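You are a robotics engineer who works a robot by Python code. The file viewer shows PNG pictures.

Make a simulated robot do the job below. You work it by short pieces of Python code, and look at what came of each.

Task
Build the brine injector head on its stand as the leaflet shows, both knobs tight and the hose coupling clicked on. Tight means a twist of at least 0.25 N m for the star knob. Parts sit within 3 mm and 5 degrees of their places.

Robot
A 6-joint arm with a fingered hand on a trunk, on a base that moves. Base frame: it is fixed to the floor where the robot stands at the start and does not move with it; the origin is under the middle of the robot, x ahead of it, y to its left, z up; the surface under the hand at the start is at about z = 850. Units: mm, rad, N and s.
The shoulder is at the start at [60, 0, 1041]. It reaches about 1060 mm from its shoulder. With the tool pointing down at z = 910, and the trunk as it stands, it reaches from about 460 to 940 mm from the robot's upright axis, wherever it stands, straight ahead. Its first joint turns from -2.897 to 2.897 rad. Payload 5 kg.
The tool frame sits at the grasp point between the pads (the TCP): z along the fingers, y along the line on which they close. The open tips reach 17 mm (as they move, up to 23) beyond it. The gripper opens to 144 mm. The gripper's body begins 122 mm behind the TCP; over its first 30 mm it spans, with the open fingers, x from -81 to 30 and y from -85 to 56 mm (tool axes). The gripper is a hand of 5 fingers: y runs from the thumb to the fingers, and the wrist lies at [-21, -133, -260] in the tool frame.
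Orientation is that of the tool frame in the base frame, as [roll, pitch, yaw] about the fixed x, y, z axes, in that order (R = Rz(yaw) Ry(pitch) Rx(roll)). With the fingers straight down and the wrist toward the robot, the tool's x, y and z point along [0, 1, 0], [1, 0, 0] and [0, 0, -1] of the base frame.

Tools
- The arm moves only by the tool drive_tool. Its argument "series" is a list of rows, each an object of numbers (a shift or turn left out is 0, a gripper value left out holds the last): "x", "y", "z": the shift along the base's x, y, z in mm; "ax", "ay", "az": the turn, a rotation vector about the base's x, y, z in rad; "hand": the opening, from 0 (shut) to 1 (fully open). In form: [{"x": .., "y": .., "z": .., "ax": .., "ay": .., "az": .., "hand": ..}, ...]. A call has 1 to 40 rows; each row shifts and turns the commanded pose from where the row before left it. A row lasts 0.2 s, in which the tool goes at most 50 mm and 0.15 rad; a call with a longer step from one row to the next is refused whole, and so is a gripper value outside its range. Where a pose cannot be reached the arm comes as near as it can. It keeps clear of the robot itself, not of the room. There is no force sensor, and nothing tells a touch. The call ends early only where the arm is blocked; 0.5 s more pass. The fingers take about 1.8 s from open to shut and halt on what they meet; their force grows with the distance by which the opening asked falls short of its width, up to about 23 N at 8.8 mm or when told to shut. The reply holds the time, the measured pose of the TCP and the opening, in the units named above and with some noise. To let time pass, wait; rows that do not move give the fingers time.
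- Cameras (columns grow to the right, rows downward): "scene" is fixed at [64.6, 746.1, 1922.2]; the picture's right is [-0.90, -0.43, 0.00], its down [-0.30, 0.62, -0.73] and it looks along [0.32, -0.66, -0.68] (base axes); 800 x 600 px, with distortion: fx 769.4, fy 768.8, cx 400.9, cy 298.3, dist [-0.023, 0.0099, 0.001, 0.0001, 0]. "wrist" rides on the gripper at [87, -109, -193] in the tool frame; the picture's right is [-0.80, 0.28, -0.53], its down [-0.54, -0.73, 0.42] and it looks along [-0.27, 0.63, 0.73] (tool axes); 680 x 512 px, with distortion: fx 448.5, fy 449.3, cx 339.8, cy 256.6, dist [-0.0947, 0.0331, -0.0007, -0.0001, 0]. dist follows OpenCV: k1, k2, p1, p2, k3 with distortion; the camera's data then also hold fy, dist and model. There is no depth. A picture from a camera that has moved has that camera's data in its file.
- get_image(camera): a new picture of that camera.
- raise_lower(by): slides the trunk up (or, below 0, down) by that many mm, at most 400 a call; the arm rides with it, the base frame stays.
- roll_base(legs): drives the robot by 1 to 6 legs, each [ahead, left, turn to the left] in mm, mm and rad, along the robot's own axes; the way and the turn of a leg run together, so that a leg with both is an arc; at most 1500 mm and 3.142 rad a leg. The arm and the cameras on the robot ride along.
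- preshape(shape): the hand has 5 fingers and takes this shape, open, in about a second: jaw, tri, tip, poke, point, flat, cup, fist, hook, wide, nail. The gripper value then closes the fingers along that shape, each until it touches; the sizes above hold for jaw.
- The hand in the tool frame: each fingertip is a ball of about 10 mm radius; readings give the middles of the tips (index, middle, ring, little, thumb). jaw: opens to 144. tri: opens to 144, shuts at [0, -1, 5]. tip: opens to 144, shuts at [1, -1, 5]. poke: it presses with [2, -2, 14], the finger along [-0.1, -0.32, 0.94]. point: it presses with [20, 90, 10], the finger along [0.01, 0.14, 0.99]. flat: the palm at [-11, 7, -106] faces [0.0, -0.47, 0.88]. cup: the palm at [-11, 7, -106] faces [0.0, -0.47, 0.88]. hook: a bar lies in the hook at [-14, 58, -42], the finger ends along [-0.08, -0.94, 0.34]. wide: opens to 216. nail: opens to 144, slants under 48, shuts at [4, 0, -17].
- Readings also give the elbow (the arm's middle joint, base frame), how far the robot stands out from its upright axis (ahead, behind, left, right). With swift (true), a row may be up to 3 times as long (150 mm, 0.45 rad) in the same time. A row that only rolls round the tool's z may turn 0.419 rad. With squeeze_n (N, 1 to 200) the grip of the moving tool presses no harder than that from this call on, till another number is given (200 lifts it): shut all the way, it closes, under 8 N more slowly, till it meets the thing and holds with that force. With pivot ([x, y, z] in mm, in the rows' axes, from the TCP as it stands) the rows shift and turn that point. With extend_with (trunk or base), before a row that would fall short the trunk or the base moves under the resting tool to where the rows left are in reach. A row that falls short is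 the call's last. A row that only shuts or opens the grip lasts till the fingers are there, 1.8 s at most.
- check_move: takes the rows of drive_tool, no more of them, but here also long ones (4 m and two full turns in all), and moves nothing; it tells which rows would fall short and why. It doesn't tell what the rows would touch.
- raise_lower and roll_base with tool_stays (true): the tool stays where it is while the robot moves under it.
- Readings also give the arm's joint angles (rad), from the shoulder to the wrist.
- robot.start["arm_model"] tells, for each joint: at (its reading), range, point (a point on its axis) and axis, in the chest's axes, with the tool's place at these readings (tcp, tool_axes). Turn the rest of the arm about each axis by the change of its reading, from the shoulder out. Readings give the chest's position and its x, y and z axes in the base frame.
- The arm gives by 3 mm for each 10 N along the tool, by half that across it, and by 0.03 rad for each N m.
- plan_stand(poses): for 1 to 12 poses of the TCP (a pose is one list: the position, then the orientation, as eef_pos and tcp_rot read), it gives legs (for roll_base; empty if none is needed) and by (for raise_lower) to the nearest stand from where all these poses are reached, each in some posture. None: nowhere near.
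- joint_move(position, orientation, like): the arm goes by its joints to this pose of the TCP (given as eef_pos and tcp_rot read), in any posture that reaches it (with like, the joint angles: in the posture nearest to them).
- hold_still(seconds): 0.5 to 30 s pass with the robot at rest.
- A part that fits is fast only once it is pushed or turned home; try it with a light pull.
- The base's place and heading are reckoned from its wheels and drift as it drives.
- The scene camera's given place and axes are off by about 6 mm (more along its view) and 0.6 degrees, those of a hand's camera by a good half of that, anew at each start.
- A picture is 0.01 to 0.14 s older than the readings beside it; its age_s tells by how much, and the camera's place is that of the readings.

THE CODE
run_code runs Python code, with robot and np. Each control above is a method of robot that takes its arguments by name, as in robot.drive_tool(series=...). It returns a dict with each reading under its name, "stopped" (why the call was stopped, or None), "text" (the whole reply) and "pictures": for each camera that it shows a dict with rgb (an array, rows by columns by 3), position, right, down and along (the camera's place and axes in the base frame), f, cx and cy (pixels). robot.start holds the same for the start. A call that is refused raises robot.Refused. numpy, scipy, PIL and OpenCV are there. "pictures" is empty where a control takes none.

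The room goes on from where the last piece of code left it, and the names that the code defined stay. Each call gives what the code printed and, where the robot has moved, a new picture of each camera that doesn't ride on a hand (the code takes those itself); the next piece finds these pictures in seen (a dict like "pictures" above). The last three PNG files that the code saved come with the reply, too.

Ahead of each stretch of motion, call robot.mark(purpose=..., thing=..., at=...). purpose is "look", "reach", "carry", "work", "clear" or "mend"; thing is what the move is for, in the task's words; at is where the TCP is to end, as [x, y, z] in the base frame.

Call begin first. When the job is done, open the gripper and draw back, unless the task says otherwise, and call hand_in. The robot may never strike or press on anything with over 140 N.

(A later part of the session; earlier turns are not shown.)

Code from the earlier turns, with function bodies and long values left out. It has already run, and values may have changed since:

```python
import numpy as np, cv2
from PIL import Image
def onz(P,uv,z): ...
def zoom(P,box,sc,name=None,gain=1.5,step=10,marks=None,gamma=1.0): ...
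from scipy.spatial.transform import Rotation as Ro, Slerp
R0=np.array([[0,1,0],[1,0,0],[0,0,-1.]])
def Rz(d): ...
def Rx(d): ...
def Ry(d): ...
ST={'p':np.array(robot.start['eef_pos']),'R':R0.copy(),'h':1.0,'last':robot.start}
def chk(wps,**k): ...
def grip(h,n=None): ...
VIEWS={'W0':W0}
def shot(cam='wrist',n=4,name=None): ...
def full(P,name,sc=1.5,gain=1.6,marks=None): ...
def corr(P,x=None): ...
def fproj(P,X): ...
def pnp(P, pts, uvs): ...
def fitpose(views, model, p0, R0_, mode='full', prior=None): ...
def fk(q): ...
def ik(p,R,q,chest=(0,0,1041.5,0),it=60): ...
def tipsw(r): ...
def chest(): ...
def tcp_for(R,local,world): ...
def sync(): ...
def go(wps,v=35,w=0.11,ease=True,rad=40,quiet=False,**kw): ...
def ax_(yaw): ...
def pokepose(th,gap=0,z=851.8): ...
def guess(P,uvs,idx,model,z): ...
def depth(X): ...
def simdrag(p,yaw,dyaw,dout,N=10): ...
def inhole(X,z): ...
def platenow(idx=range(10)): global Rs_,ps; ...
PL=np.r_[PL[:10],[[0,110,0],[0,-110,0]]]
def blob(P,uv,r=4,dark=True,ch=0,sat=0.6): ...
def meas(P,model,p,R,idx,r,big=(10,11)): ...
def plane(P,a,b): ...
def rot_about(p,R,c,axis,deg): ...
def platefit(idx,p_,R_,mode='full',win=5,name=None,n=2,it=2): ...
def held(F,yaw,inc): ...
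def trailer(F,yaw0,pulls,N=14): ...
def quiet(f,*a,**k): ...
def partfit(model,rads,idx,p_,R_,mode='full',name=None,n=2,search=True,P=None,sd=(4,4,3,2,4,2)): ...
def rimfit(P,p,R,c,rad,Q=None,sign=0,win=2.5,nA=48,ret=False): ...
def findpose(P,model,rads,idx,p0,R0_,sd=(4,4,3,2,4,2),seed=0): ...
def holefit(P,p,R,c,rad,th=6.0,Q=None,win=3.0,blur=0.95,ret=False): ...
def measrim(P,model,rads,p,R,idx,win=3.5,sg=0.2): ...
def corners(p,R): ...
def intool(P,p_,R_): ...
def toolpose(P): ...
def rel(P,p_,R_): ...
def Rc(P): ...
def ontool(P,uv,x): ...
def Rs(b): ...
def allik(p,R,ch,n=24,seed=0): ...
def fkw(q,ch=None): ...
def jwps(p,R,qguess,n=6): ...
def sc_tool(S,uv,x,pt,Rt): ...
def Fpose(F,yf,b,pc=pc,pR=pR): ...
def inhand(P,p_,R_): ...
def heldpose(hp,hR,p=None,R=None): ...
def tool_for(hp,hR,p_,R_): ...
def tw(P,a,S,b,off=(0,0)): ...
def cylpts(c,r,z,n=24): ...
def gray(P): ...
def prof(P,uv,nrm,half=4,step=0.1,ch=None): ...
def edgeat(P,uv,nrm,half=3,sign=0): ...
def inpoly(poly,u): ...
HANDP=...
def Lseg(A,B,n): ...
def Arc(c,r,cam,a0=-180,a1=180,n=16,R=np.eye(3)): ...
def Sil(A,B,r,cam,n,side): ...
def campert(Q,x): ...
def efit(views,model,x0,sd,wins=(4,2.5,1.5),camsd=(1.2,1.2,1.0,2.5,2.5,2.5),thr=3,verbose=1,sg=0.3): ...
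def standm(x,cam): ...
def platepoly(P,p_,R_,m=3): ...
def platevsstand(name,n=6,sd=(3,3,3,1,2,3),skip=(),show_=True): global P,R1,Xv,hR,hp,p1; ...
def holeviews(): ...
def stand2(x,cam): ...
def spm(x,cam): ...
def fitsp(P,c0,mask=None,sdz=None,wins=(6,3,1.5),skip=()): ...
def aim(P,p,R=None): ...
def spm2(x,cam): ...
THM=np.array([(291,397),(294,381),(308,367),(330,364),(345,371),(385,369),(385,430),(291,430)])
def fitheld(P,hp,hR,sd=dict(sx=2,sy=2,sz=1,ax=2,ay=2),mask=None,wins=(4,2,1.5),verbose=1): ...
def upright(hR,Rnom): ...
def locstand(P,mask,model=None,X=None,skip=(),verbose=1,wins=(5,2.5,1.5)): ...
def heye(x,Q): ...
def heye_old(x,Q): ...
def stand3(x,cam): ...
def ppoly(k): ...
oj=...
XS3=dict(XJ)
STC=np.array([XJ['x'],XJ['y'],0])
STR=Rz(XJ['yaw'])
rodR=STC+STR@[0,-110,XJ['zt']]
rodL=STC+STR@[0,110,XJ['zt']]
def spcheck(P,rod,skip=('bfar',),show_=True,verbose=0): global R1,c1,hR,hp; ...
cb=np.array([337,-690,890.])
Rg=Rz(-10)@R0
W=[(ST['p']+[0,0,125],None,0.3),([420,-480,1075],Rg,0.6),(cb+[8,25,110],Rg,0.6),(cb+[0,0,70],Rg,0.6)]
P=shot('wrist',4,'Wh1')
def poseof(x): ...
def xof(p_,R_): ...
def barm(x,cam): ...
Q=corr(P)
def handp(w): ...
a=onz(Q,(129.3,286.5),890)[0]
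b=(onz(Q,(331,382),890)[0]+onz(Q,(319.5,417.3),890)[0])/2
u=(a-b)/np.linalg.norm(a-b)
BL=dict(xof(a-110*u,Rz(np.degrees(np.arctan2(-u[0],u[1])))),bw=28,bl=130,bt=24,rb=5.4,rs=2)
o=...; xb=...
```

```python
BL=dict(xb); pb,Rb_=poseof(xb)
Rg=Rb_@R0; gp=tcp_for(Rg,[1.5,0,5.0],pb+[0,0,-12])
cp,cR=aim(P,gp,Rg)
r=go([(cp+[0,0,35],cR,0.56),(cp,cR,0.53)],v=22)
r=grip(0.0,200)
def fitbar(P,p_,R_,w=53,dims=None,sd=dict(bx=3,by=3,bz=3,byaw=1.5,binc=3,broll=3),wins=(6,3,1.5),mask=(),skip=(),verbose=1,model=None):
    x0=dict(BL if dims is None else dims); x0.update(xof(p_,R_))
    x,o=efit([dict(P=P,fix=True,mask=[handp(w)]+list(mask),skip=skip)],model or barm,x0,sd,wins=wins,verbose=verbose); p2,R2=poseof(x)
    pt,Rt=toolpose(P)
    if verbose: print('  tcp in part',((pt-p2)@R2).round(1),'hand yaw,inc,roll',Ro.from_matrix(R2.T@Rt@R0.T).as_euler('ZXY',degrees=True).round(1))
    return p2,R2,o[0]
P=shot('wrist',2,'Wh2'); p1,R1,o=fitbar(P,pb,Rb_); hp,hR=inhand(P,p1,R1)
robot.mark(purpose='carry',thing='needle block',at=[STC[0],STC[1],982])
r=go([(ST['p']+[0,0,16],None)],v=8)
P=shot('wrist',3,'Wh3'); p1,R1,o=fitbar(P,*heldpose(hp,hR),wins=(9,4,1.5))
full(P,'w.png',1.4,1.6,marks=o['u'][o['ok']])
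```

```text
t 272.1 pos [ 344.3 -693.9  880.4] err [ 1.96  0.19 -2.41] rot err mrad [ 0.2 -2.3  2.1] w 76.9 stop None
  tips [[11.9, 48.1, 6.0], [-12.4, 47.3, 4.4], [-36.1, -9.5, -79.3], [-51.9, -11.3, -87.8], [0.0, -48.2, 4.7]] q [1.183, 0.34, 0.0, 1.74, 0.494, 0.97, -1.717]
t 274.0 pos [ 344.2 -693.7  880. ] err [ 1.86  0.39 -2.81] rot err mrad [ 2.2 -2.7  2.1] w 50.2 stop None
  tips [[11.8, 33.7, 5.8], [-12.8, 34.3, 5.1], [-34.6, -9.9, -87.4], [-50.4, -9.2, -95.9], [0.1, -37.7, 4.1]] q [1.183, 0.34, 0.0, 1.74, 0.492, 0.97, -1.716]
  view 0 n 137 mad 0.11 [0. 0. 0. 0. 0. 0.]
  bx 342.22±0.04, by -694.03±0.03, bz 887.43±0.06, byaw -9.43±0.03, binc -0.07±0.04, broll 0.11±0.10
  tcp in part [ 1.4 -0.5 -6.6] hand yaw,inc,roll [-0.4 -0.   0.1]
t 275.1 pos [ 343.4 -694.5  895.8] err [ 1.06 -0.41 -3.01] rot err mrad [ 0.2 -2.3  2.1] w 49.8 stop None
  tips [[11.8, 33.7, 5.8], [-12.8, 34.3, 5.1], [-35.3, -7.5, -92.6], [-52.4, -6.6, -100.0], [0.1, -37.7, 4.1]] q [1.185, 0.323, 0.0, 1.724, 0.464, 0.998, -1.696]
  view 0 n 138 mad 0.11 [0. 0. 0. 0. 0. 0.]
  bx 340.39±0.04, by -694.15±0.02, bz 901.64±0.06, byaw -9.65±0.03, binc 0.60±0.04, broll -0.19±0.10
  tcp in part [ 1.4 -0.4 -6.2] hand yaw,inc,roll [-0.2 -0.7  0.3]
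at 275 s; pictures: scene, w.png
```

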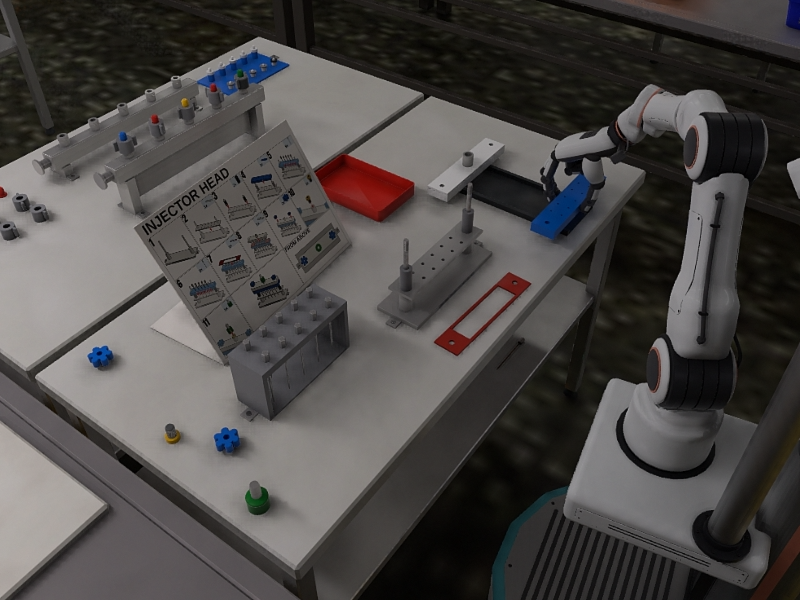

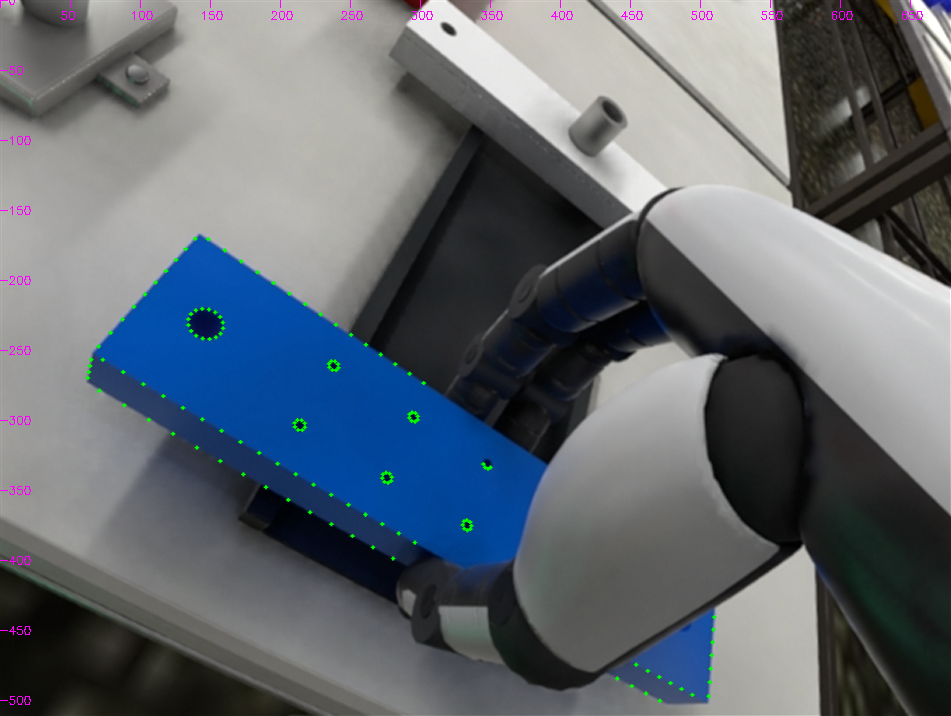

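```python
hp,hR=inhand(P,p1,R1)
def cmdfor(P,hp,hR,p_,R_): return aim(P,*tool_for(hp,hR,np.array(p_,float),R_))
W=[cmdfor(P,hp,hR,[350,-680,970],STR),cmdfor(P,hp,hR,[440,-510,1082],STR),cmdfor(P,hp,hR,STC+[-6,-20,1074],STR),cmdfor(P,hp,hR,STC+[0,0,1064],STR)]
r=go(W,v=30,rad=50)
def barpoly(P,p_,R_,t=22,m=3):
    c=np.array([p_+R_@[sx*(28+m),sy*(130+m),z] for sx in(-1,1) for sy in(-1,1) for z in(0,-t)]); return cv2.convexHull(fproj(corr(P),c).astype(np.float32))[:,0]
def stand4(x,cam):
    m=stand3(x,cam); R=Rz(x['yaw']); c=np.array([x['x'],x['y'],0]); W=lambda n,s,z:c+R@[n,s,z]
    del m['pfar']; m['pL']=Lseg(W(-28+x['pn'],130+x['ps'],x['zp']),W(28+x['pn'],130+x['ps'],x['zp']),8)
    return m
XS4=dict(XS3,zr0=975)
def sppolys(P):
    o=[]
    for s in(110,-110):
        c=STC+STR@[0,s,0]; o.append((cv2.convexHull(fproj(corr(P),np.vstack([cylpts(c,15,916),cylpts(c,15,968)])).astype(np.float32))[:,0],('rod','top')))
    return o
def barcheck(name,dims=None,n=4,w=53,skip=(),wins=(6,3,1.5),model=None,smodel=None,X=None,extra=None):
    global P,p1,R1,hp,hR
    dims=BL if dims is None else dims
    P=shot('wrist',n,name); p1,R1,o=fitbar(P,*heldpose(hp,hR),dims=dims,w=w,wins=wins,verbose=0,model=model); hp,hR=inhand(P,p1,R1)
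    T,M,o2=locstand(P,[handp(w),barpoly(P,p1,R1,dims['bt'])]+(sppolys(P) if extra is None else extra(P)),model=smodel or stand4,X=X or XS4,skip=skip)
    pw,Rw=T(p1),M@R1; out=[]
    for k,s in(('L',110),('R',-110)):
        h=(pw+Rw@[0,s,-dims['bt']]-STC)@STR-[0,s,XS3['zt']]; out.append(h); print('  hole',k,'underside minus rod top (n,s,z)',h.round(2))
    pt,Rt=toolpose(P)
    print('  yaw,inc,roll rel stand',Ro.from_matrix(STR.T@Rw).as_euler('ZXY',degrees=True).round(2),'tcp in part',((pt-p1)@R1).round(1),'hand rel',Ro.from_matrix(R1.T@Rt@R0.T).as_euler('ZXY',degrees=True).round(1))
    full(P,'w.png',1.8,1.7,marks=np.vstack([o2['u'][o2['ok']],o['u'][o['ok']]]))
    return np.array(out),pw,Rw
e,pw,Rw=barcheck('Wh4')
```

```text
t 279.5 pos [ 522.6 -359.7 1058. ] err [ 1.51 -1.   -3.16] rot err mrad [ 3.5 -4.1  3.2] w 49.8 stop None
  tips [[11.8, 33.7, 5.8], [-12.8, 34.3, 5.1], [-35.3, -7.5, -92.6], [-52.4, -6.6, -100.0], [0.1, -37.7, 4.1]] q [0.394, -0.103, 0.0, 1.824, -0.08, 0.927, -0.539]
  view 0 n 96 mad 0.1 [-0.5  0.2 -0.3  0.4 -2.2  0.8]
  
  hole L underside minus rod top (n,s,z) [ 1.5  -0.27  8.89]
  hole R underside minus rod top (n,s,z) [ 1.53 -0.27  8.82]
  yaw,inc,roll rel stand [ 0.01  0.02 -0.15] tcp in part [ 1.4 -0.3 -6.2] hand rel [-0.1 -0.7  0.3]
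at 280 s; pictures: scene, w.png
```

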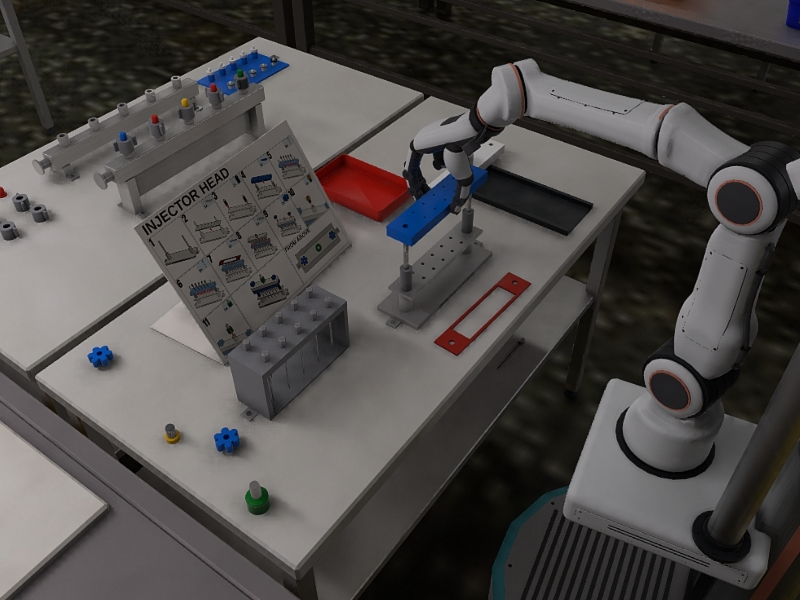

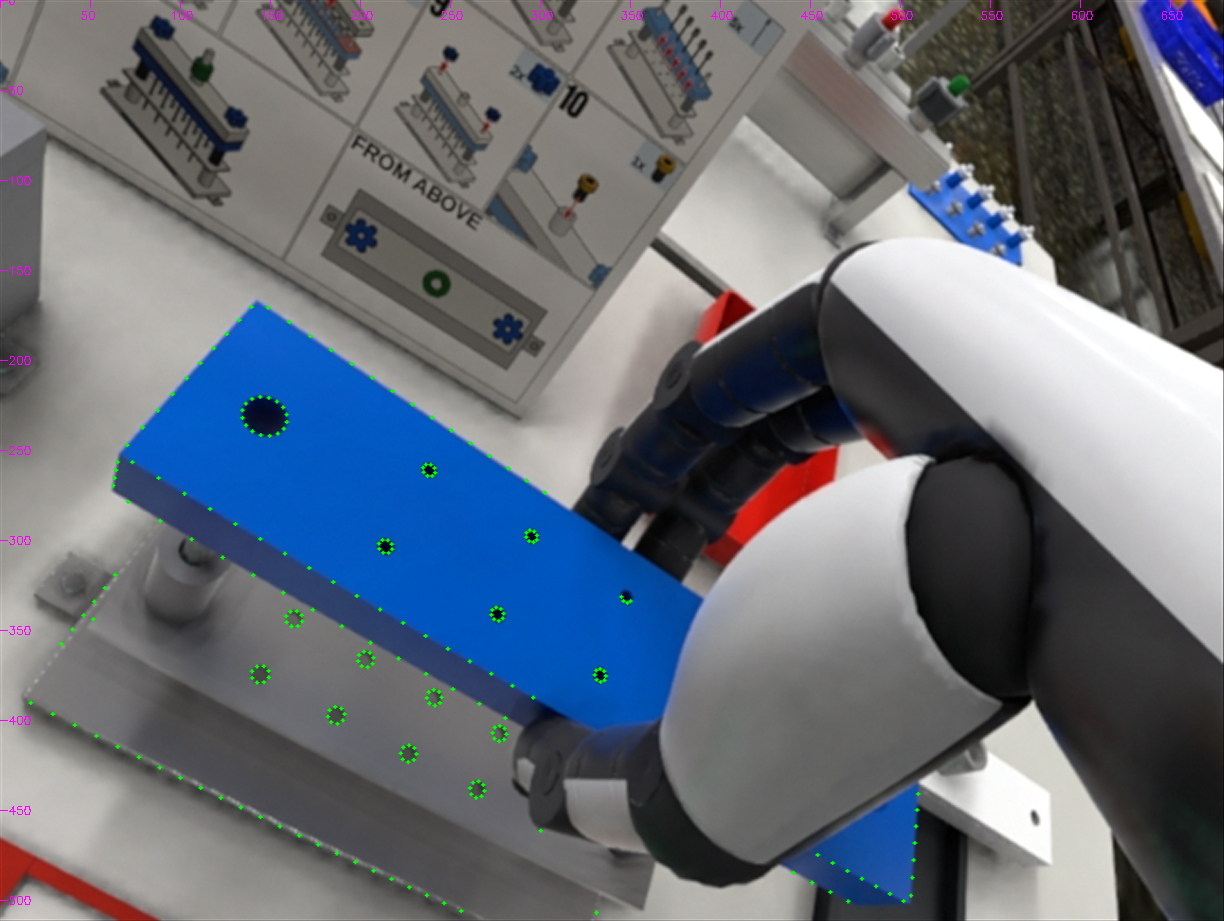

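```python
SPP=np.array([(278,360),(325,325),(370,325),(370,380),(290,398),(278,385)])
vs=[dict(P=VIEWS[k],mask=[HANDP,SPP,THM],camsd=(2.5,2.5,1.5,3,3,3),skip=('bfar',)) for k in('Wg2','Wg4')]
Xn,_=efit(vs,stand3,XS3,dict(pn=1,ps=1,pyaw=.4),wins=(3,1.5),verbose=2)
for k in('pn','ps','pyaw'): XS3[k]=XS4[k]=Xn[k]
T,M,o2=locstand(P,[handp(53),barpoly(P,p1,R1)]+sppolys(P),model=stand4,X=XS4,verbose=2)
pw,Rw=T(p1),M@R1
e=np.array([(pw+Rw@[0,s,-22]-STC)@STR-[0,s,XS3['zt']] for s in(110,-110)]); print(e.round(2))
```

```text
view 0 [-0.8 -0.7 -0.   1.1 -5.6 -0.6] rodL-1:10/0.28 rodL1:10/-0.01 bnear:11/0.08 bL:14/-0.26 hole0:7/0.34 hole2:6/0.32 hole3:6/0.16 hole4:8/0.30 hole5:8/0.16 hole6:8/0.11 hole7:8/0.19 hole8:8/0.09 hole9:8/0.18 pfar:10/0.01
  view 1 [-1.1 -0.2  0.8  1.9 -0.7  0.2] rodL-1:8/0.23 rodL1:8/-0.97 bnear:10/-0.02 bL:14/-0.22 hole0:8/0.45 hole2:6/0.09 hole3:4/0.23 hole4:6/0.20 hole5:8/0.17 hole6:8/0.22 hole7:8/0.10 hole8:7/0.13 hole9:8/0.16 pfar:6/0.05
  pn 0.78±0.16, ps -0.99±0.15, pyaw -0.18±0.08
  view 0 [-1.3 -0.8 -0.1  2.8 -4.1  0.5] bnear:23/0.09 bR:1/1.34 bL:7/-0.24 hole1:1/1.53 hole2:8/-0.00 hole3:8/0.00 hole4:8/0.09 hole5:8/0.00 hole6:8/-0.04 hole7:8/0.00 hole8:8/0.00 hole9:8/-0.08 pL:1/0.32
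  
[[ 1.21 -0.91  9.53]
 [ 1.17 -0.91  8.88]]
at 280 s; pictures: none, as the robot has not moved
```

```python
r=go([(ST['p']+STR@[-1.0,0.4,-6.5],None)],v=4)
e,pw,Rw=barcheck('Wh5')
```

```text
t 280.3 pos [ 522.2 -358.9 1051.8] err [ 2.03 -0.76 -2.86] rot err mrad [ 0.5 -3.6  3.2] w 49.8 stop None
  tips [[11.8, 33.7, 5.8], [-12.8, 34.3, 5.1], [-35.3, -7.5, -92.6], [-52.4, -6.6, -100.0], [0.1, -37.7, 4.1]] q [0.391, -0.105, 0.0, 1.84, -0.077, 0.909, -0.532]
  view 0 n 89 mad 0.11 [-0.7 -0.9  0.6  2.  -3.7  0.4]
  
  hole L underside minus rod top (n,s,z) [0.33 0.65 3.87]
  hole R underside minus rod top (n,s,z) [0.26 0.65 3.24]
  yaw,inc,roll rel stand [-0.02  0.16 -0.08] tcp in part [ 1.4 -0.3 -6.2] hand rel [-0.1 -0.7  0.2]
at 280 s; pictures: scene, w.png
```

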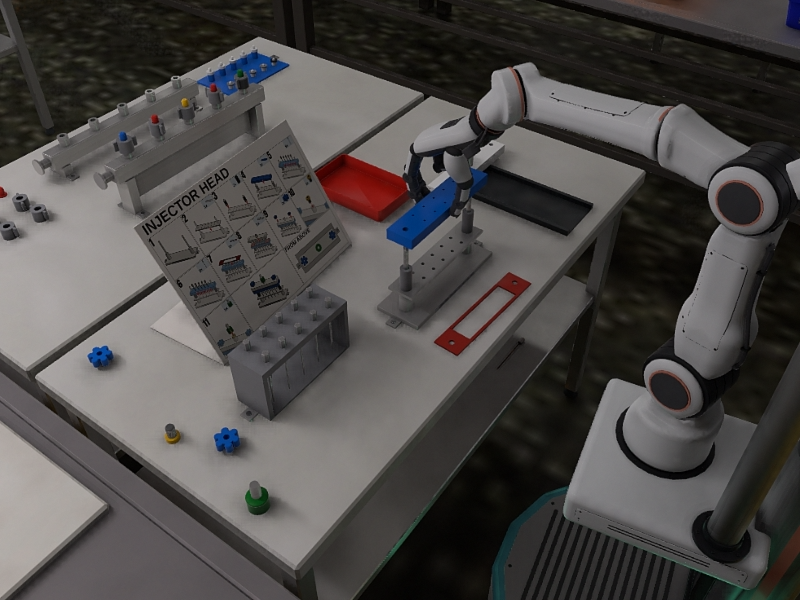

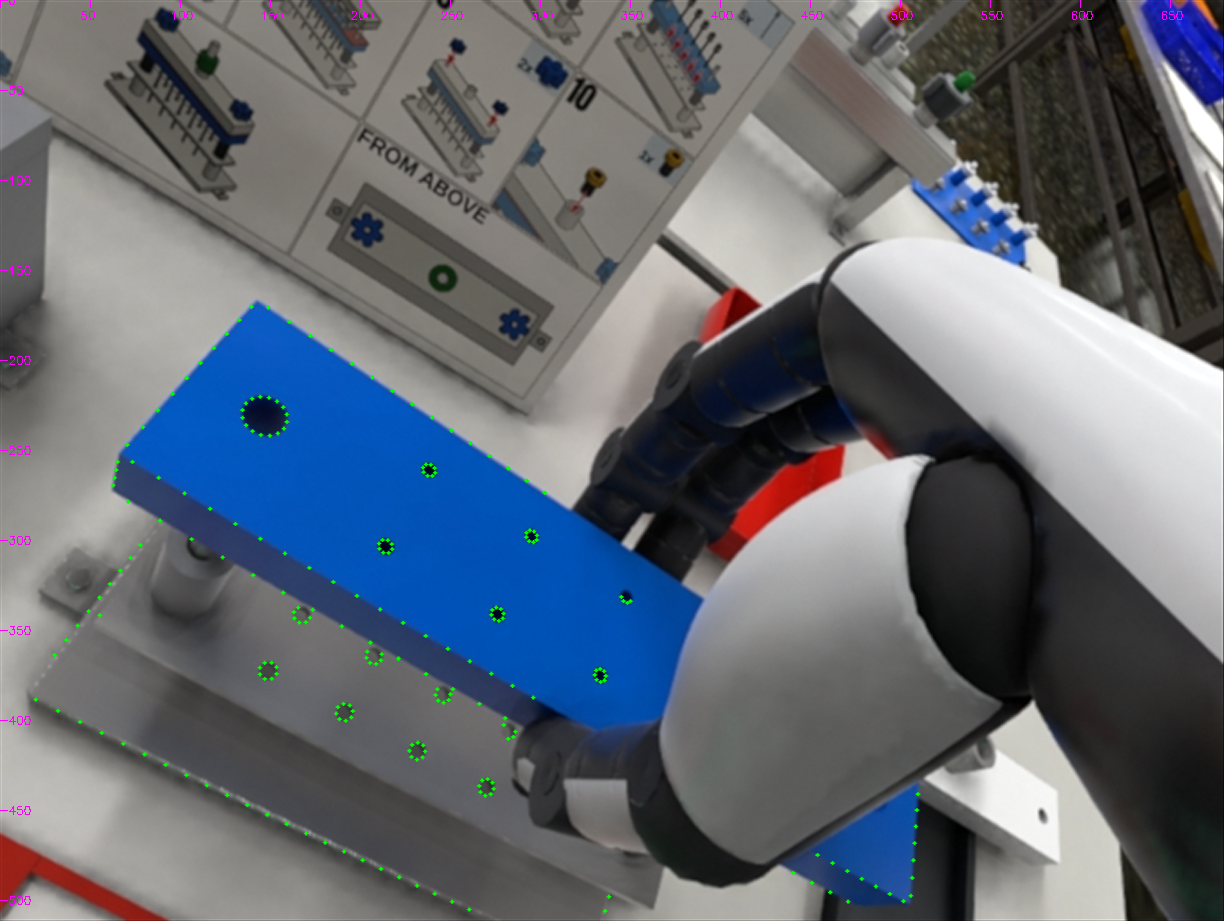

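```python
r=go([(ST['p']+STR@[-0.2,-0.1,-10],None)],v=3.5)
e,pw,Rw=barcheck('Wh6',n=3)
```

```text
t 281.5 pos [ 522.2 -357.9 1041. ] err [ 2.24  0.3  -3.66] rot err mrad [1.2 0.3 1.1] w 49.6 stop None
  tips [[11.8, 33.7, 5.8], [-12.8, 34.3, 5.1], [-35.3, -7.5, -92.6], [-52.4, -6.6, -100.0], [0.1, -37.7, 4.1]] q [0.391, -0.101, 0.0, 1.864, -0.065, 0.878, -0.527]
  view 0 n 65 mad 0.1 [-1.   0.3 -1.2  3.2 -3.3 -1. ]
  
  hole L underside minus rod top (n,s,z) [ 0.73  0.4  -7.67]
  hole R underside minus rod top (n,s,z) [ 0.18  0.4  -7.89]
  yaw,inc,roll rel stand [-0.14  0.06 -0.05] tcp in part [ 1.5 -0.3 -6.1] hand rel [-0.  -0.6  0.2]
at 282 s; pictures: scene, w.png
```

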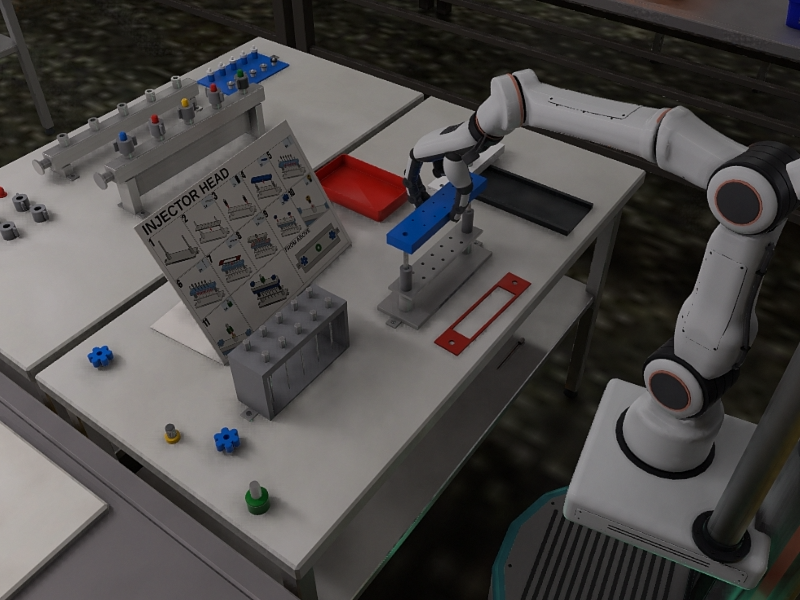

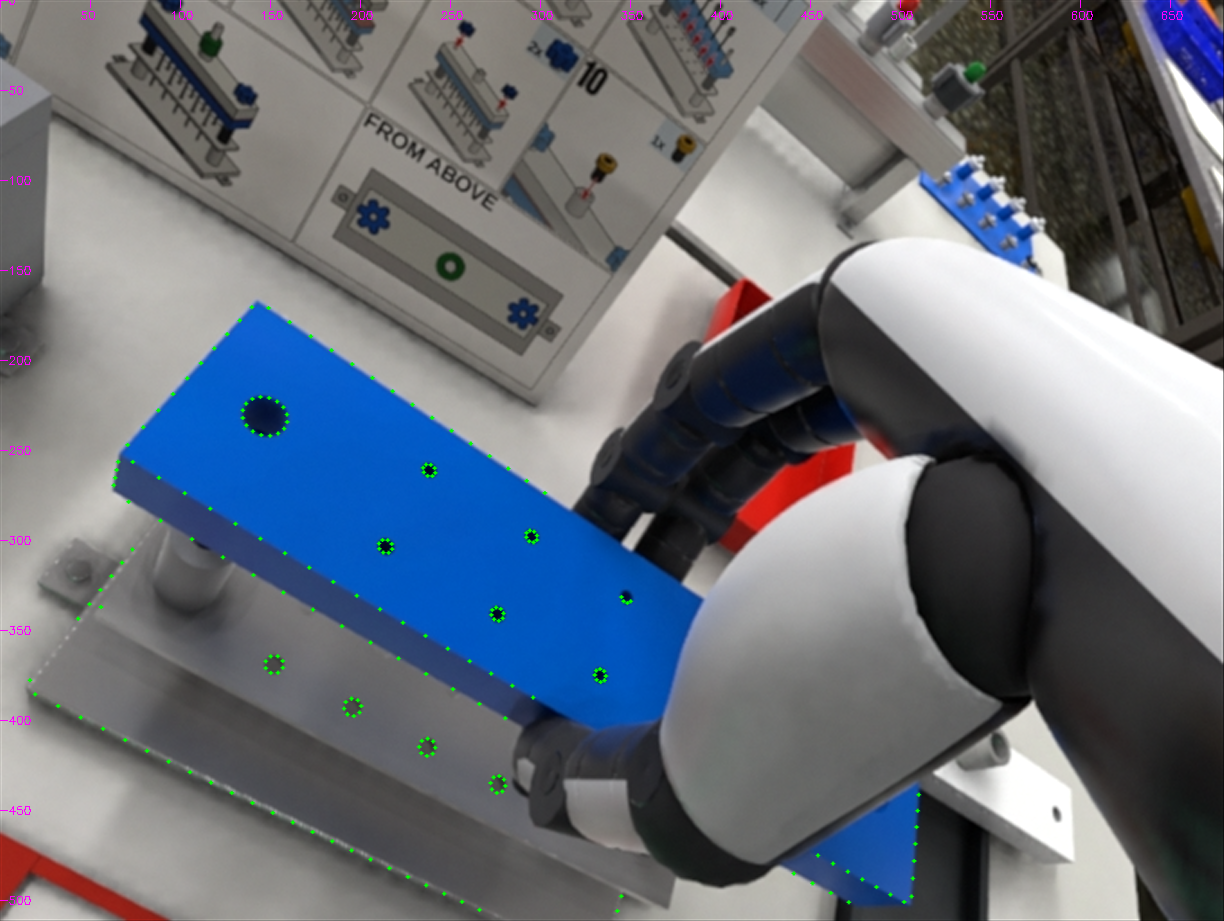

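```python
r=go([(ST['p']+STR@[-0.3,-0.2,-60],None)],v=13)
e,pw,Rw=barcheck('Wh7',n=3,skip=('hole',))
if abs(e[:,2].mean()+67.4)<3 and abs(e[0,2]-e[1,2])<3:
    robot.mark(purpose='clear',thing='needle block',at=(ST['p']+[0,0,70]).tolist())
    r=grip(0.52,200)
```

```text
t 283.2 pos [ 519.8 -358.6  990.2] err [ 0.17 -0.25  5.54] rot err mrad [-14.6 -20.4   2.6] w 34.1 stop None
  tips [[11.6, 20.9, 3.8], [-12.5, 16.5, 0.7], [-35.3, -7.5, -92.6], [-52.4, -6.6, -100.0], [0.9, -24.1, 2.5]] q [0.384, -0.091, 0.0, 1.99, 0.002, 0.695, -0.504]
  view 0 n 42 mad 0.13 [ 1.6 -0.2  0.1  2.9  5.4  2.8]
  
  hole L underside minus rod top (n,s,z) [ -6.75   1.78 -55.99]
  hole R underside minus rod top (n,s,z) [ -4.87   1.83 -60.26]
  yaw,inc,roll rel stand [0.49 1.11 6.87] tcp in part [ 4.3 -1.  -8.1] hand rel [-1.  -2.4 -7.2]
at 283 s; pictures: scene, w.png
```

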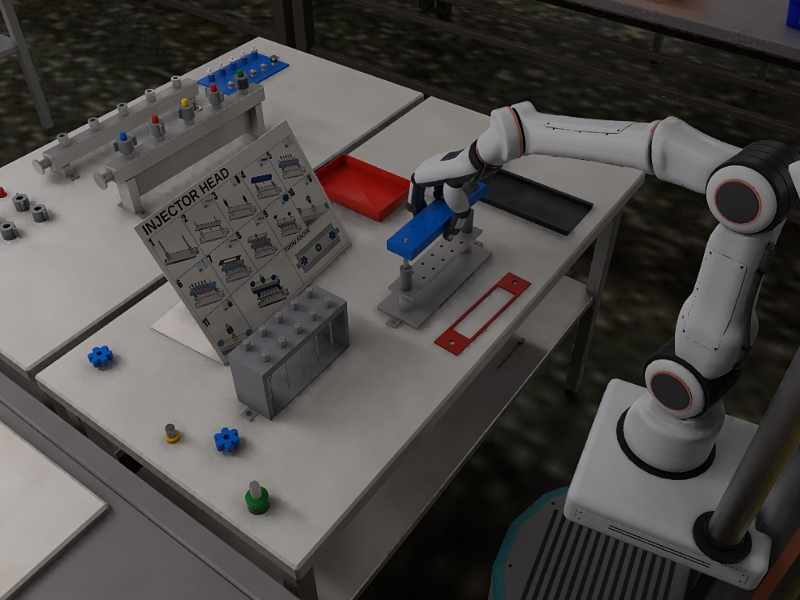

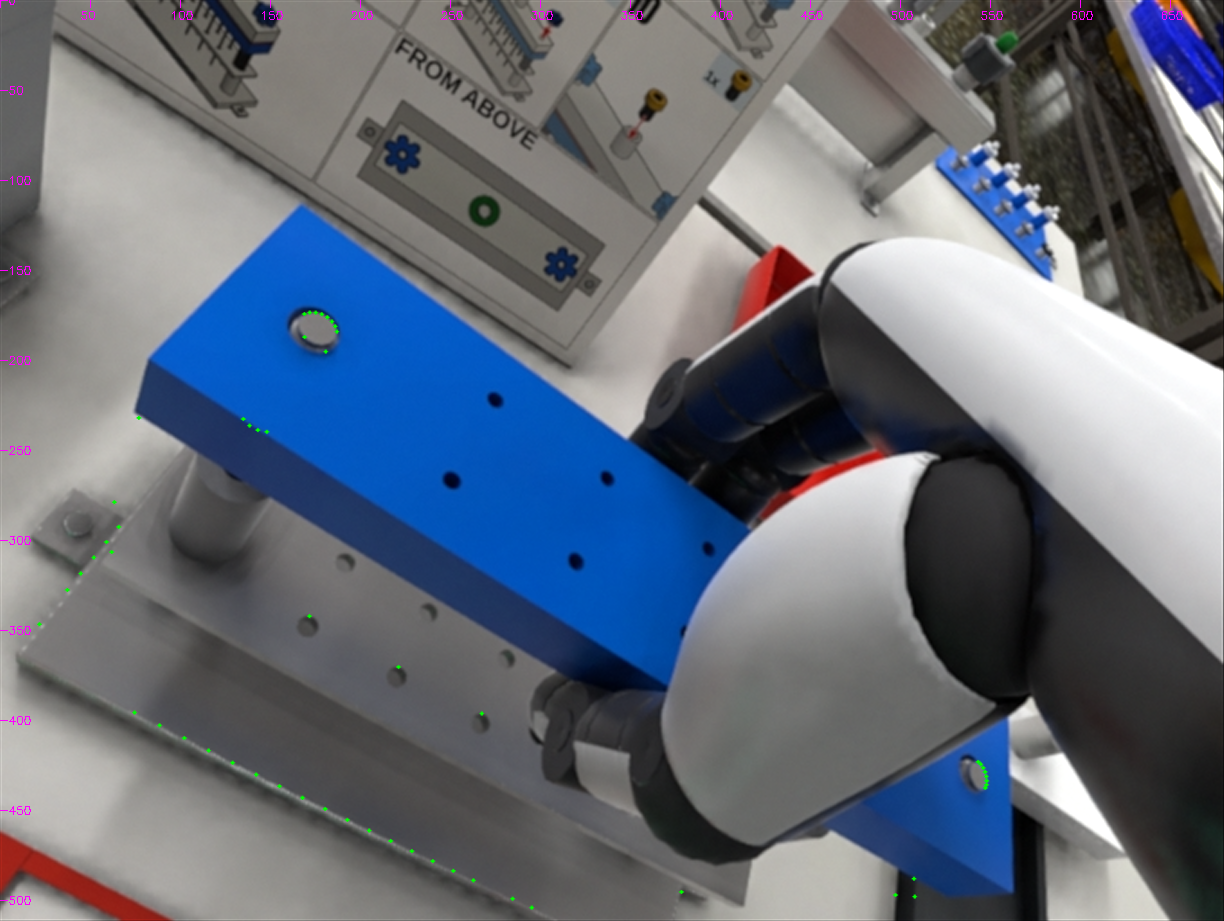

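```python
P=shot('wrist',5,'Wh7')
p1,R1,o=fitbar(P,STC+[0,0,1032],STR,w=34,sd=dict(bx=4,by=4,bz=4,byaw=1.5,binc=3,broll=4),wins=(10,5,2.5,1.5),skip=('big',))
hp,hR=inhand(P,p1,R1)
T,M,o2=locstand(P,[handp(34),barpoly(P,p1,R1)]+sppolys(P),model=stand4,X=XS4,skip=('top','rod'),wins=(7,3,1.5))
pw,Rw=T(p1),M@R1
for k,s in(('L',110),('R',-110)): print(k,'top',((pw+Rw@[0,s,0]-STC)@STR-[0,s,XS3['zt']]).round(2),'bottom',((pw+Rw@[0,s,-22]-STC)@STR-[0,s,XS3['zt']]).round(2))
print(Ro.from_matrix(STR.T@Rw).as_euler('ZXY',degrees=True).round(2))
S=shot('scene',6,'Sh7')
a=zoom(P,(150,160,200,210),10,gain=1.8); b=zoom(P,(515,405,565,455),10,gain=1.8); c=zoom(S,(380,175,505,300),4,gain=1.7)
Image.fromarray(np.hstack([a,b,c])).save('w.png'); full(P,'w2.png',1.3,1.6,marks=np.vstack([o2['u'][o2['ok']],o['u'][o['ok']]]))
```

```text
view 0 n 99 mad 0.2 [0. 0. 0. 0. 0. 0.]
  bx 519.16±0.06, by -358.47±0.03, bz 1032.56±0.07, byaw -10.01±0.03, binc -0.20±0.04, broll 0.55±0.08
  tcp in part [ -0.1  -0.2 -42.9] hand yaw,inc,roll [-0.1 -1.3 -1.2]
  view 0 n 77 mad 0.1 [ 0.1 -0.9  0.2  3.8 -3.8  2.4]
  
L top [ 1.07  0.24 -0.88] bottom [  0.93   0.26 -22.88]
R top [ 0.67  0.24 -1.08] bottom [  0.52   0.26 -23.08]
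[-0.11  0.05  0.38]
at 283 s; pictures: w.png, w2.png
```

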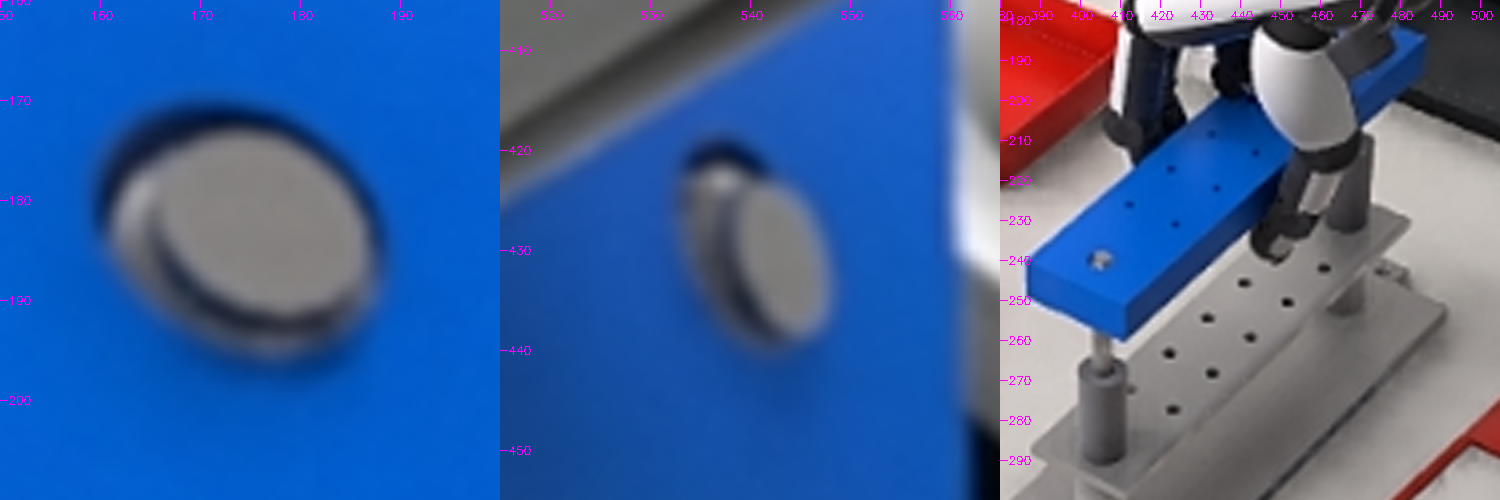

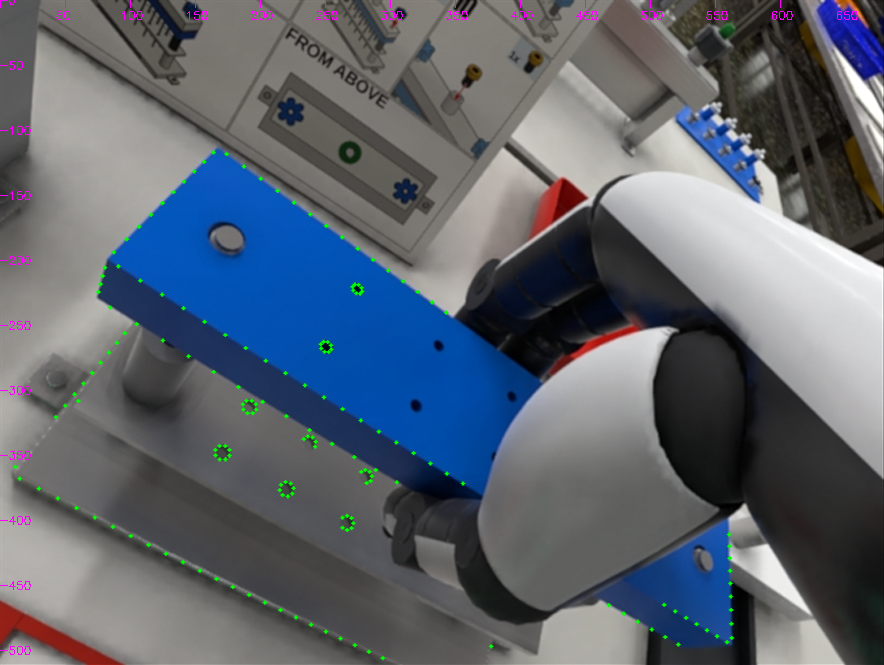

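```python
robot.mark(purpose='mend',thing='needle block',at=[STC[0],STC[1],982])
r=go([(ST['p']+STR@[-0.3,0,4.5],None),(ST['p']+STR@[-2.6,0,4.5],None)],v=1.2,ease=False,rad=0.1)
def blockstate(name,guess,w=34,n=3,skip=('top','rod'),wins=(10,5,2.5,1.5)):
    global P,p1,R1,hp,hR,pw,Rw
    P=shot('wrist',n,name)
    p1,R1,o=fitbar(P,*guess,w=w,sd=dict(bx=4,by=4,bz=6,byaw=1.5,binc=3,broll=4),wins=wins,skip=('big',)); hp,hR=inhand(P,p1,R1)
    T,M,o2=locstand(P,[handp(w),barpoly(P,p1,R1)]+sppolys(P),model=stand4,X=XS4,skip=skip,wins=(7,3,1.5))
    pw,Rw=T(p1),M@R1
    for k,s in(('L',110),('R',-110)): print(k,'bottom rel rod top',((pw+Rw@[0,s,-22]-STC)@STR-[0,s,XS3['zt']]).round(2))
    print(pw.round(1),Ro.from_matrix(STR.T@Rw).as_euler('ZXY',degrees=True).round(2))
    full(P,'w.png',1.4,1.6,marks=np.vstack([o2['u'][o2['ok']],o['u'][o['ok']]]))
blockstate('Wh8',heldpose(hp,hR))
```

```text
t 284.6 pos [ 518.2 -358.1  989.4] err [ 1.13 -0.19  0.24] rot err mrad [-11.3 -12.9  -0.6] w 32.8 stop None
  tips [[12.0, 21.7, 4.3], [-13.2, 15.0, 0.3], [-36.6, -6.2, -92.6], [-52.4, -6.6, -100.0], [1.1, -23.3, 1.9]] q [0.387, -0.094, 0.0, 1.99, -0.002, 0.707, -0.506]
  view 0 n 98 mad 0.21 [0. 0. 0. 0. 0. 0.]
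  bx 520.04±0.06, by -359.07±0.03, bz 1033.66±0.07, byaw -9.94±0.03, binc -0.27±0.04, broll 1.34±0.08
  tcp in part [ -1.   -0.3 -42.9] hand yaw,inc,roll [-0.3 -1.2 -1.8]
  view 0 n 79 mad 0.11 [-0.5 -0.2 -0.5  4.4 -1.7  1.4]
  
L bottom rel rod top [  0.38   0.35 -22.78]
R bottom rel rod top [  0.03   0.35 -22.78]
[ 519.9 -358.5 1032.9] [-0.09 -0.    1.29]
at 285 s; pictures: scene, w.png
```

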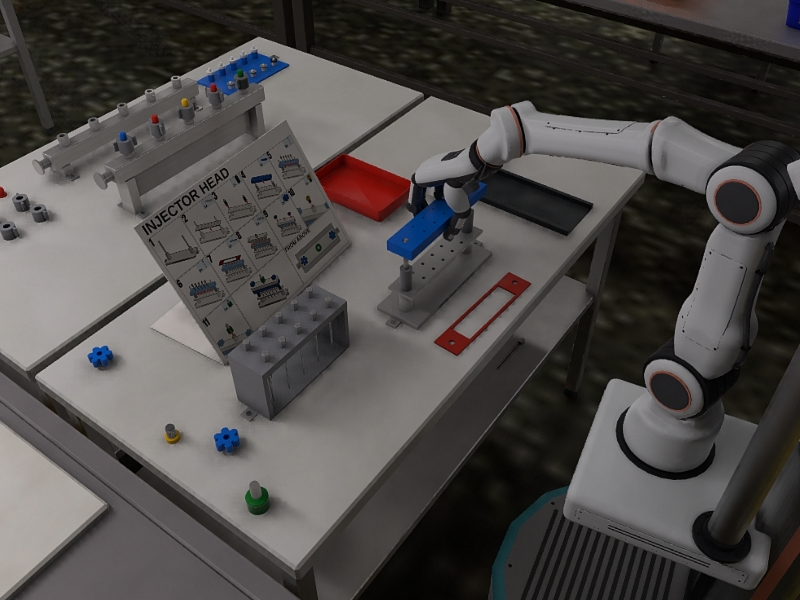

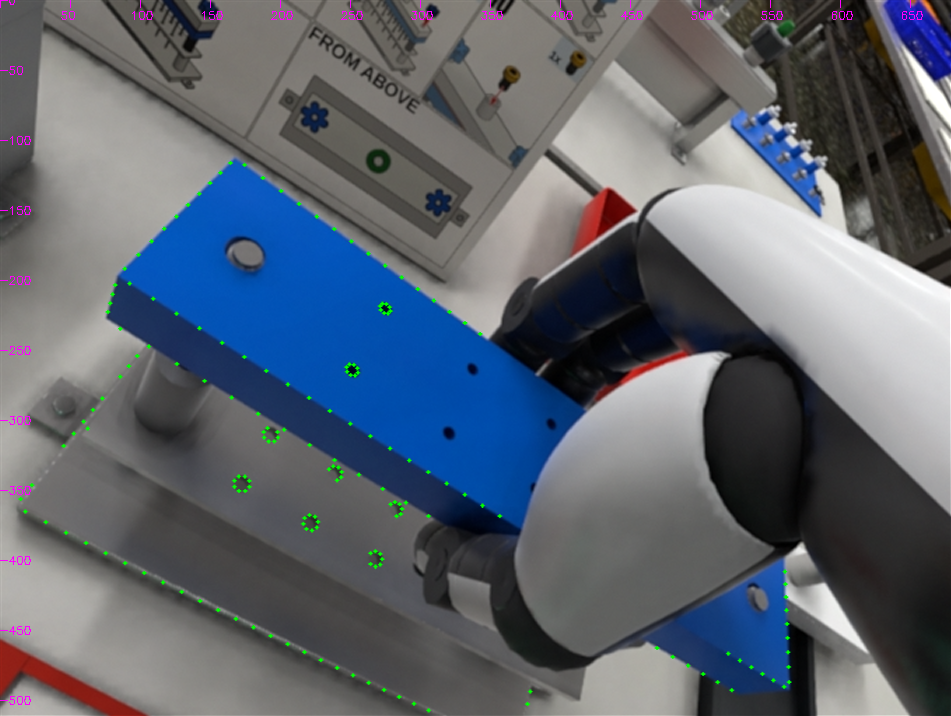

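```python
P=shot('wrist',8,'Wh8')
Q=corr(P)
def ring(s,r_,z): 
    t=np.linspace(0,2*np.pi,20,endpoint=False); return fproj(Q,p1+np.c_[r_*np.cos(t),s+r_*np.sin(t),z+0*t]@R1.T)
a=zoom(P,(155,160,200,205),14,gain=1.8,marks=np.vstack([ring(110,5.5,0),ring(110,4,1)])); b=zoom(P,(518,403,563,448),14,gain=1.8,marks=np.vstack([ring(-110,5.5,0),ring(-110,4,1)]))
Image.fromarray(np.hstack([a,b])).save('w.png')
for s in (110,-110):
    c=p1+R1@[0,s,0]; u=fproj(Q,np.array([c,c+R1[:,0],c+R1[:,1],c+R1[:,2]])); print(u[0].round(1),(u[1:]-u[0]).round(2).tolist())
# length of the threaded part
Q7=oj[1]['Q']
for z in (1012,1008,1004,1000): print(z,fproj(Q7,cylpts(rodR,4.8,z,40))[:,0].max().round(1))
```

```text
[174.6 180.6] [[1.28, -1.55], [-2.22, -1.51], [0.77, -1.43]]
[539.7 425.8] [[-0.02, -1.74], [-1.15, -0.76], [1.6, -0.33]]
1012 124.8
1008 128.6
1004 132.3
1000 135.9
at 285 s; pictures: w.png
```

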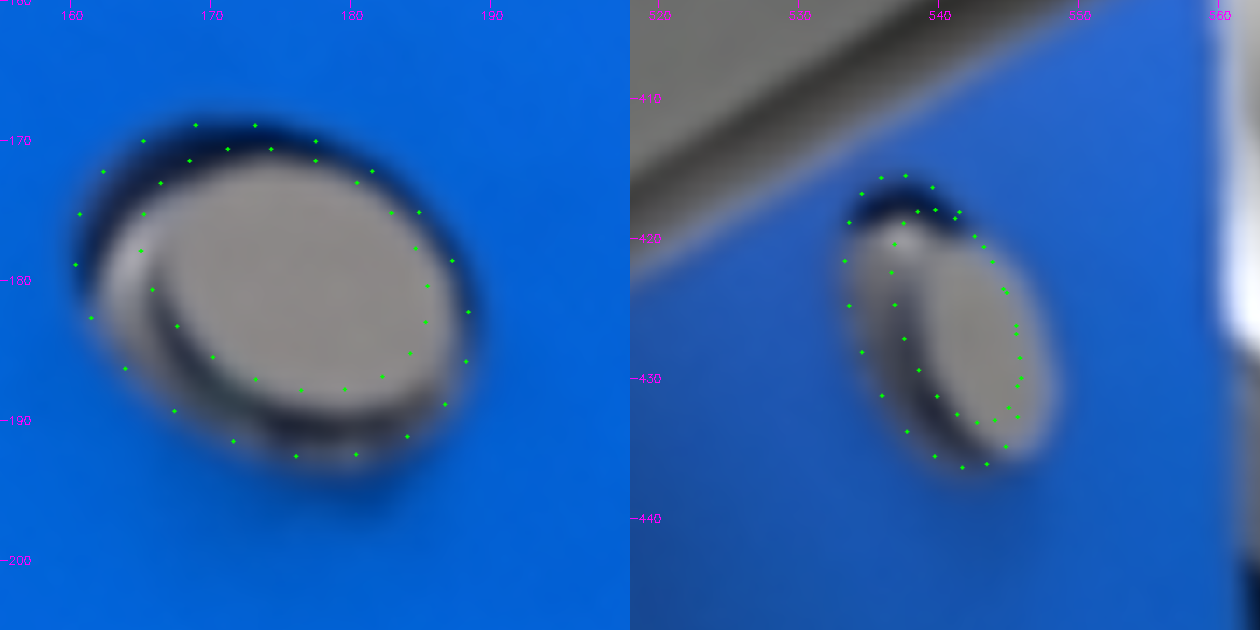

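```python
r=go([(ST['p']+STR@[-0.4,-2.4,-1.0],None)],v=0.8,ease=False)
blockstate('Wh9',heldpose(hp,hR))
```

```text
t 285.6 pos [ 517.1 -358.7  985.4] err [ 0.84  1.5  -2.76] rot err mrad [-0.2 -7.5 -3.7] w 30.2 stop None
  tips [[12.4, 23.1, 5.3], [-13.3, 14.1, 0.9], [-36.6, -6.2, -92.6], [-52.4, -6.6, -100.0], [0.1, -22.0, 1.8]] q [0.393, -0.089, 0.0, 1.991, 0.009, 0.71, -0.515]
  view 0 n 101 mad 0.21 [0. 0. 0. 0. 0. 0.]
  bx 520.13±0.06, by -359.33±0.03, bz 1028.97±0.07, byaw -10.03±0.03, binc 0.52±0.04, broll 4.09±0.08
  tcp in part [ -0.2   0.1 -43.6] hand yaw,inc,roll [-0.5 -1.3 -4. ]
  view 0 n 71 mad 0.19 [-0.7 -1.6  0.2  3.3 -0.5  2.4]
  
L bottom rel rod top [ -0.44  -1.12 -25.39]
R bottom rel rod top [ -0.92  -1.1  -28.13]
[ 519.8 -360.2 1028.8] [-0.12  0.71  4.09]
at 286 s; pictures: scene, w.png
```

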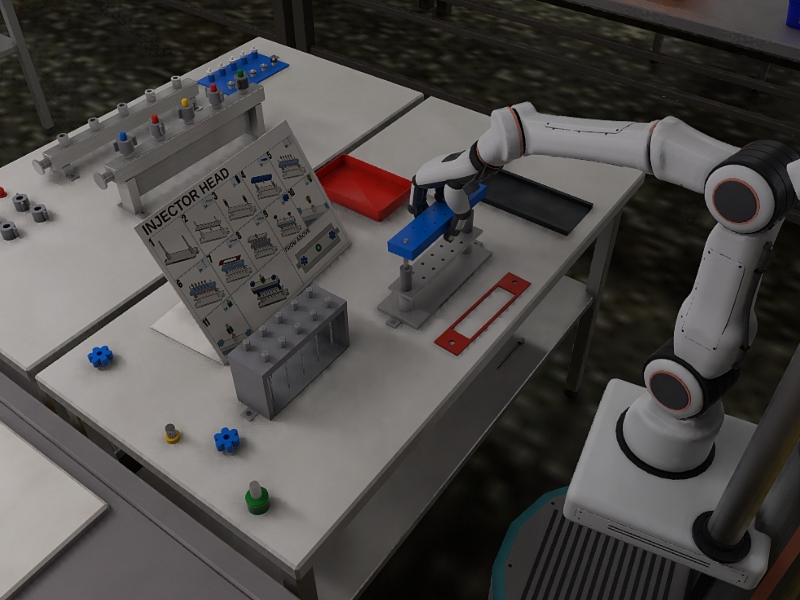

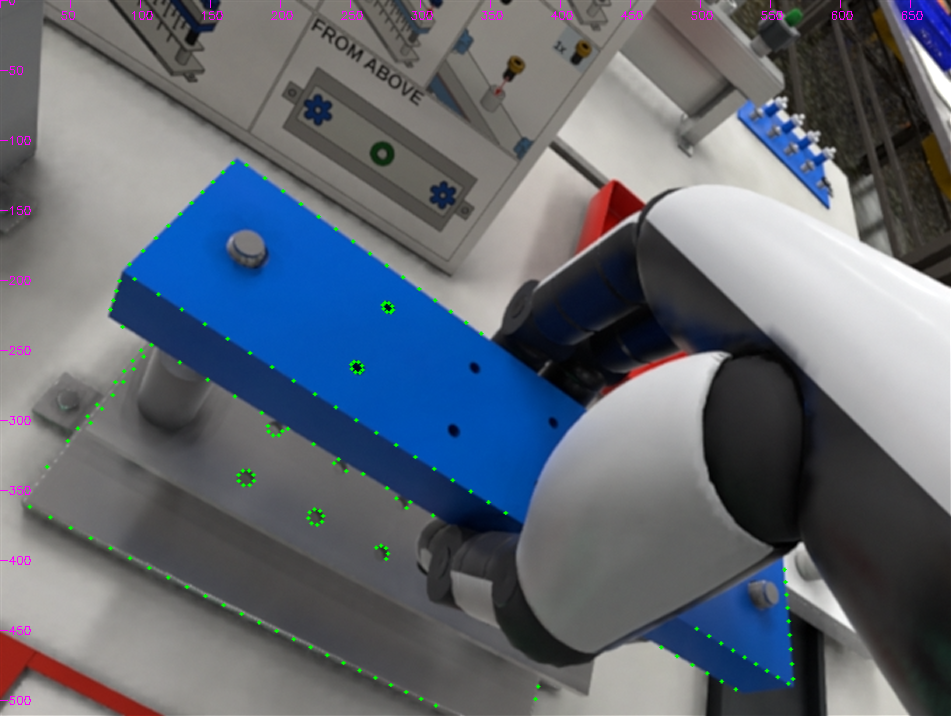

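```python
r=grip(0.245,200)
r=go([(ST['p']+STR@[1.0,1.0,-20],None)],v=7)
blockstate('Wh10',(STC+[0,0,1005],STR),wins=(12,6,2.5,1.5))
```

```text
t 286.7 pos [ 517.4 -360.1  985. ] err [ 1.14  0.1  -3.16] rot err mrad [ 1.3 -4.8  0.2] w 33.6 stop None
  tips [[11.8, 25.1, 4.7], [-13.1, 16.1, 0.7], [-36.6, -6.2, -92.6], [-52.4, -6.6, -100.0], [0.0, -26.5, 2.7]] q [0.396, -0.086, 0.0, 1.988, 0.019, 0.714, -0.532]
t 288.2 pos [ 518.  -359.4  962.8] err [ 0.58 -0.01 -5.36] rot err mrad [ 1.  -6.7  0.2] w 34.5 stop None
  tips [[11.8, 25.1, 4.7], [-13.1, 16.1, 0.7], [-36.6, -6.2, -92.6], [-52.4, -6.6, -100.0], [-0.8, -24.0, 2.0]] q [0.394, -0.07, 0.0, 2.025, 0.049, 0.653, -0.531]
  view 0 n 98 mad 0.2 [0. 0. 0. 0. 0. 0.]
  bx 519.37±0.06, by -359.47±0.03, bz 1007.80±0.07, byaw -9.94±0.03, binc 2.97±0.04, broll 1.25±0.08
  tcp in part [ -1.2  -2.  -43.5] hand yaw,inc,roll [-0.1 -3.8 -1.1]
  view 0 n 52 mad 0.2 [-0.1 -0.8  0.2  3.1 -2.5  0.9]
  
L bottom rel rod top [  0.48   0.12 -41.64]
R bottom rel rod top [  0.03   0.46 -53.79]
[ 519.7 -359.7 1007.9] [-0.12  3.16  1.14]
at 288 s; pictures: scene, w.png
```

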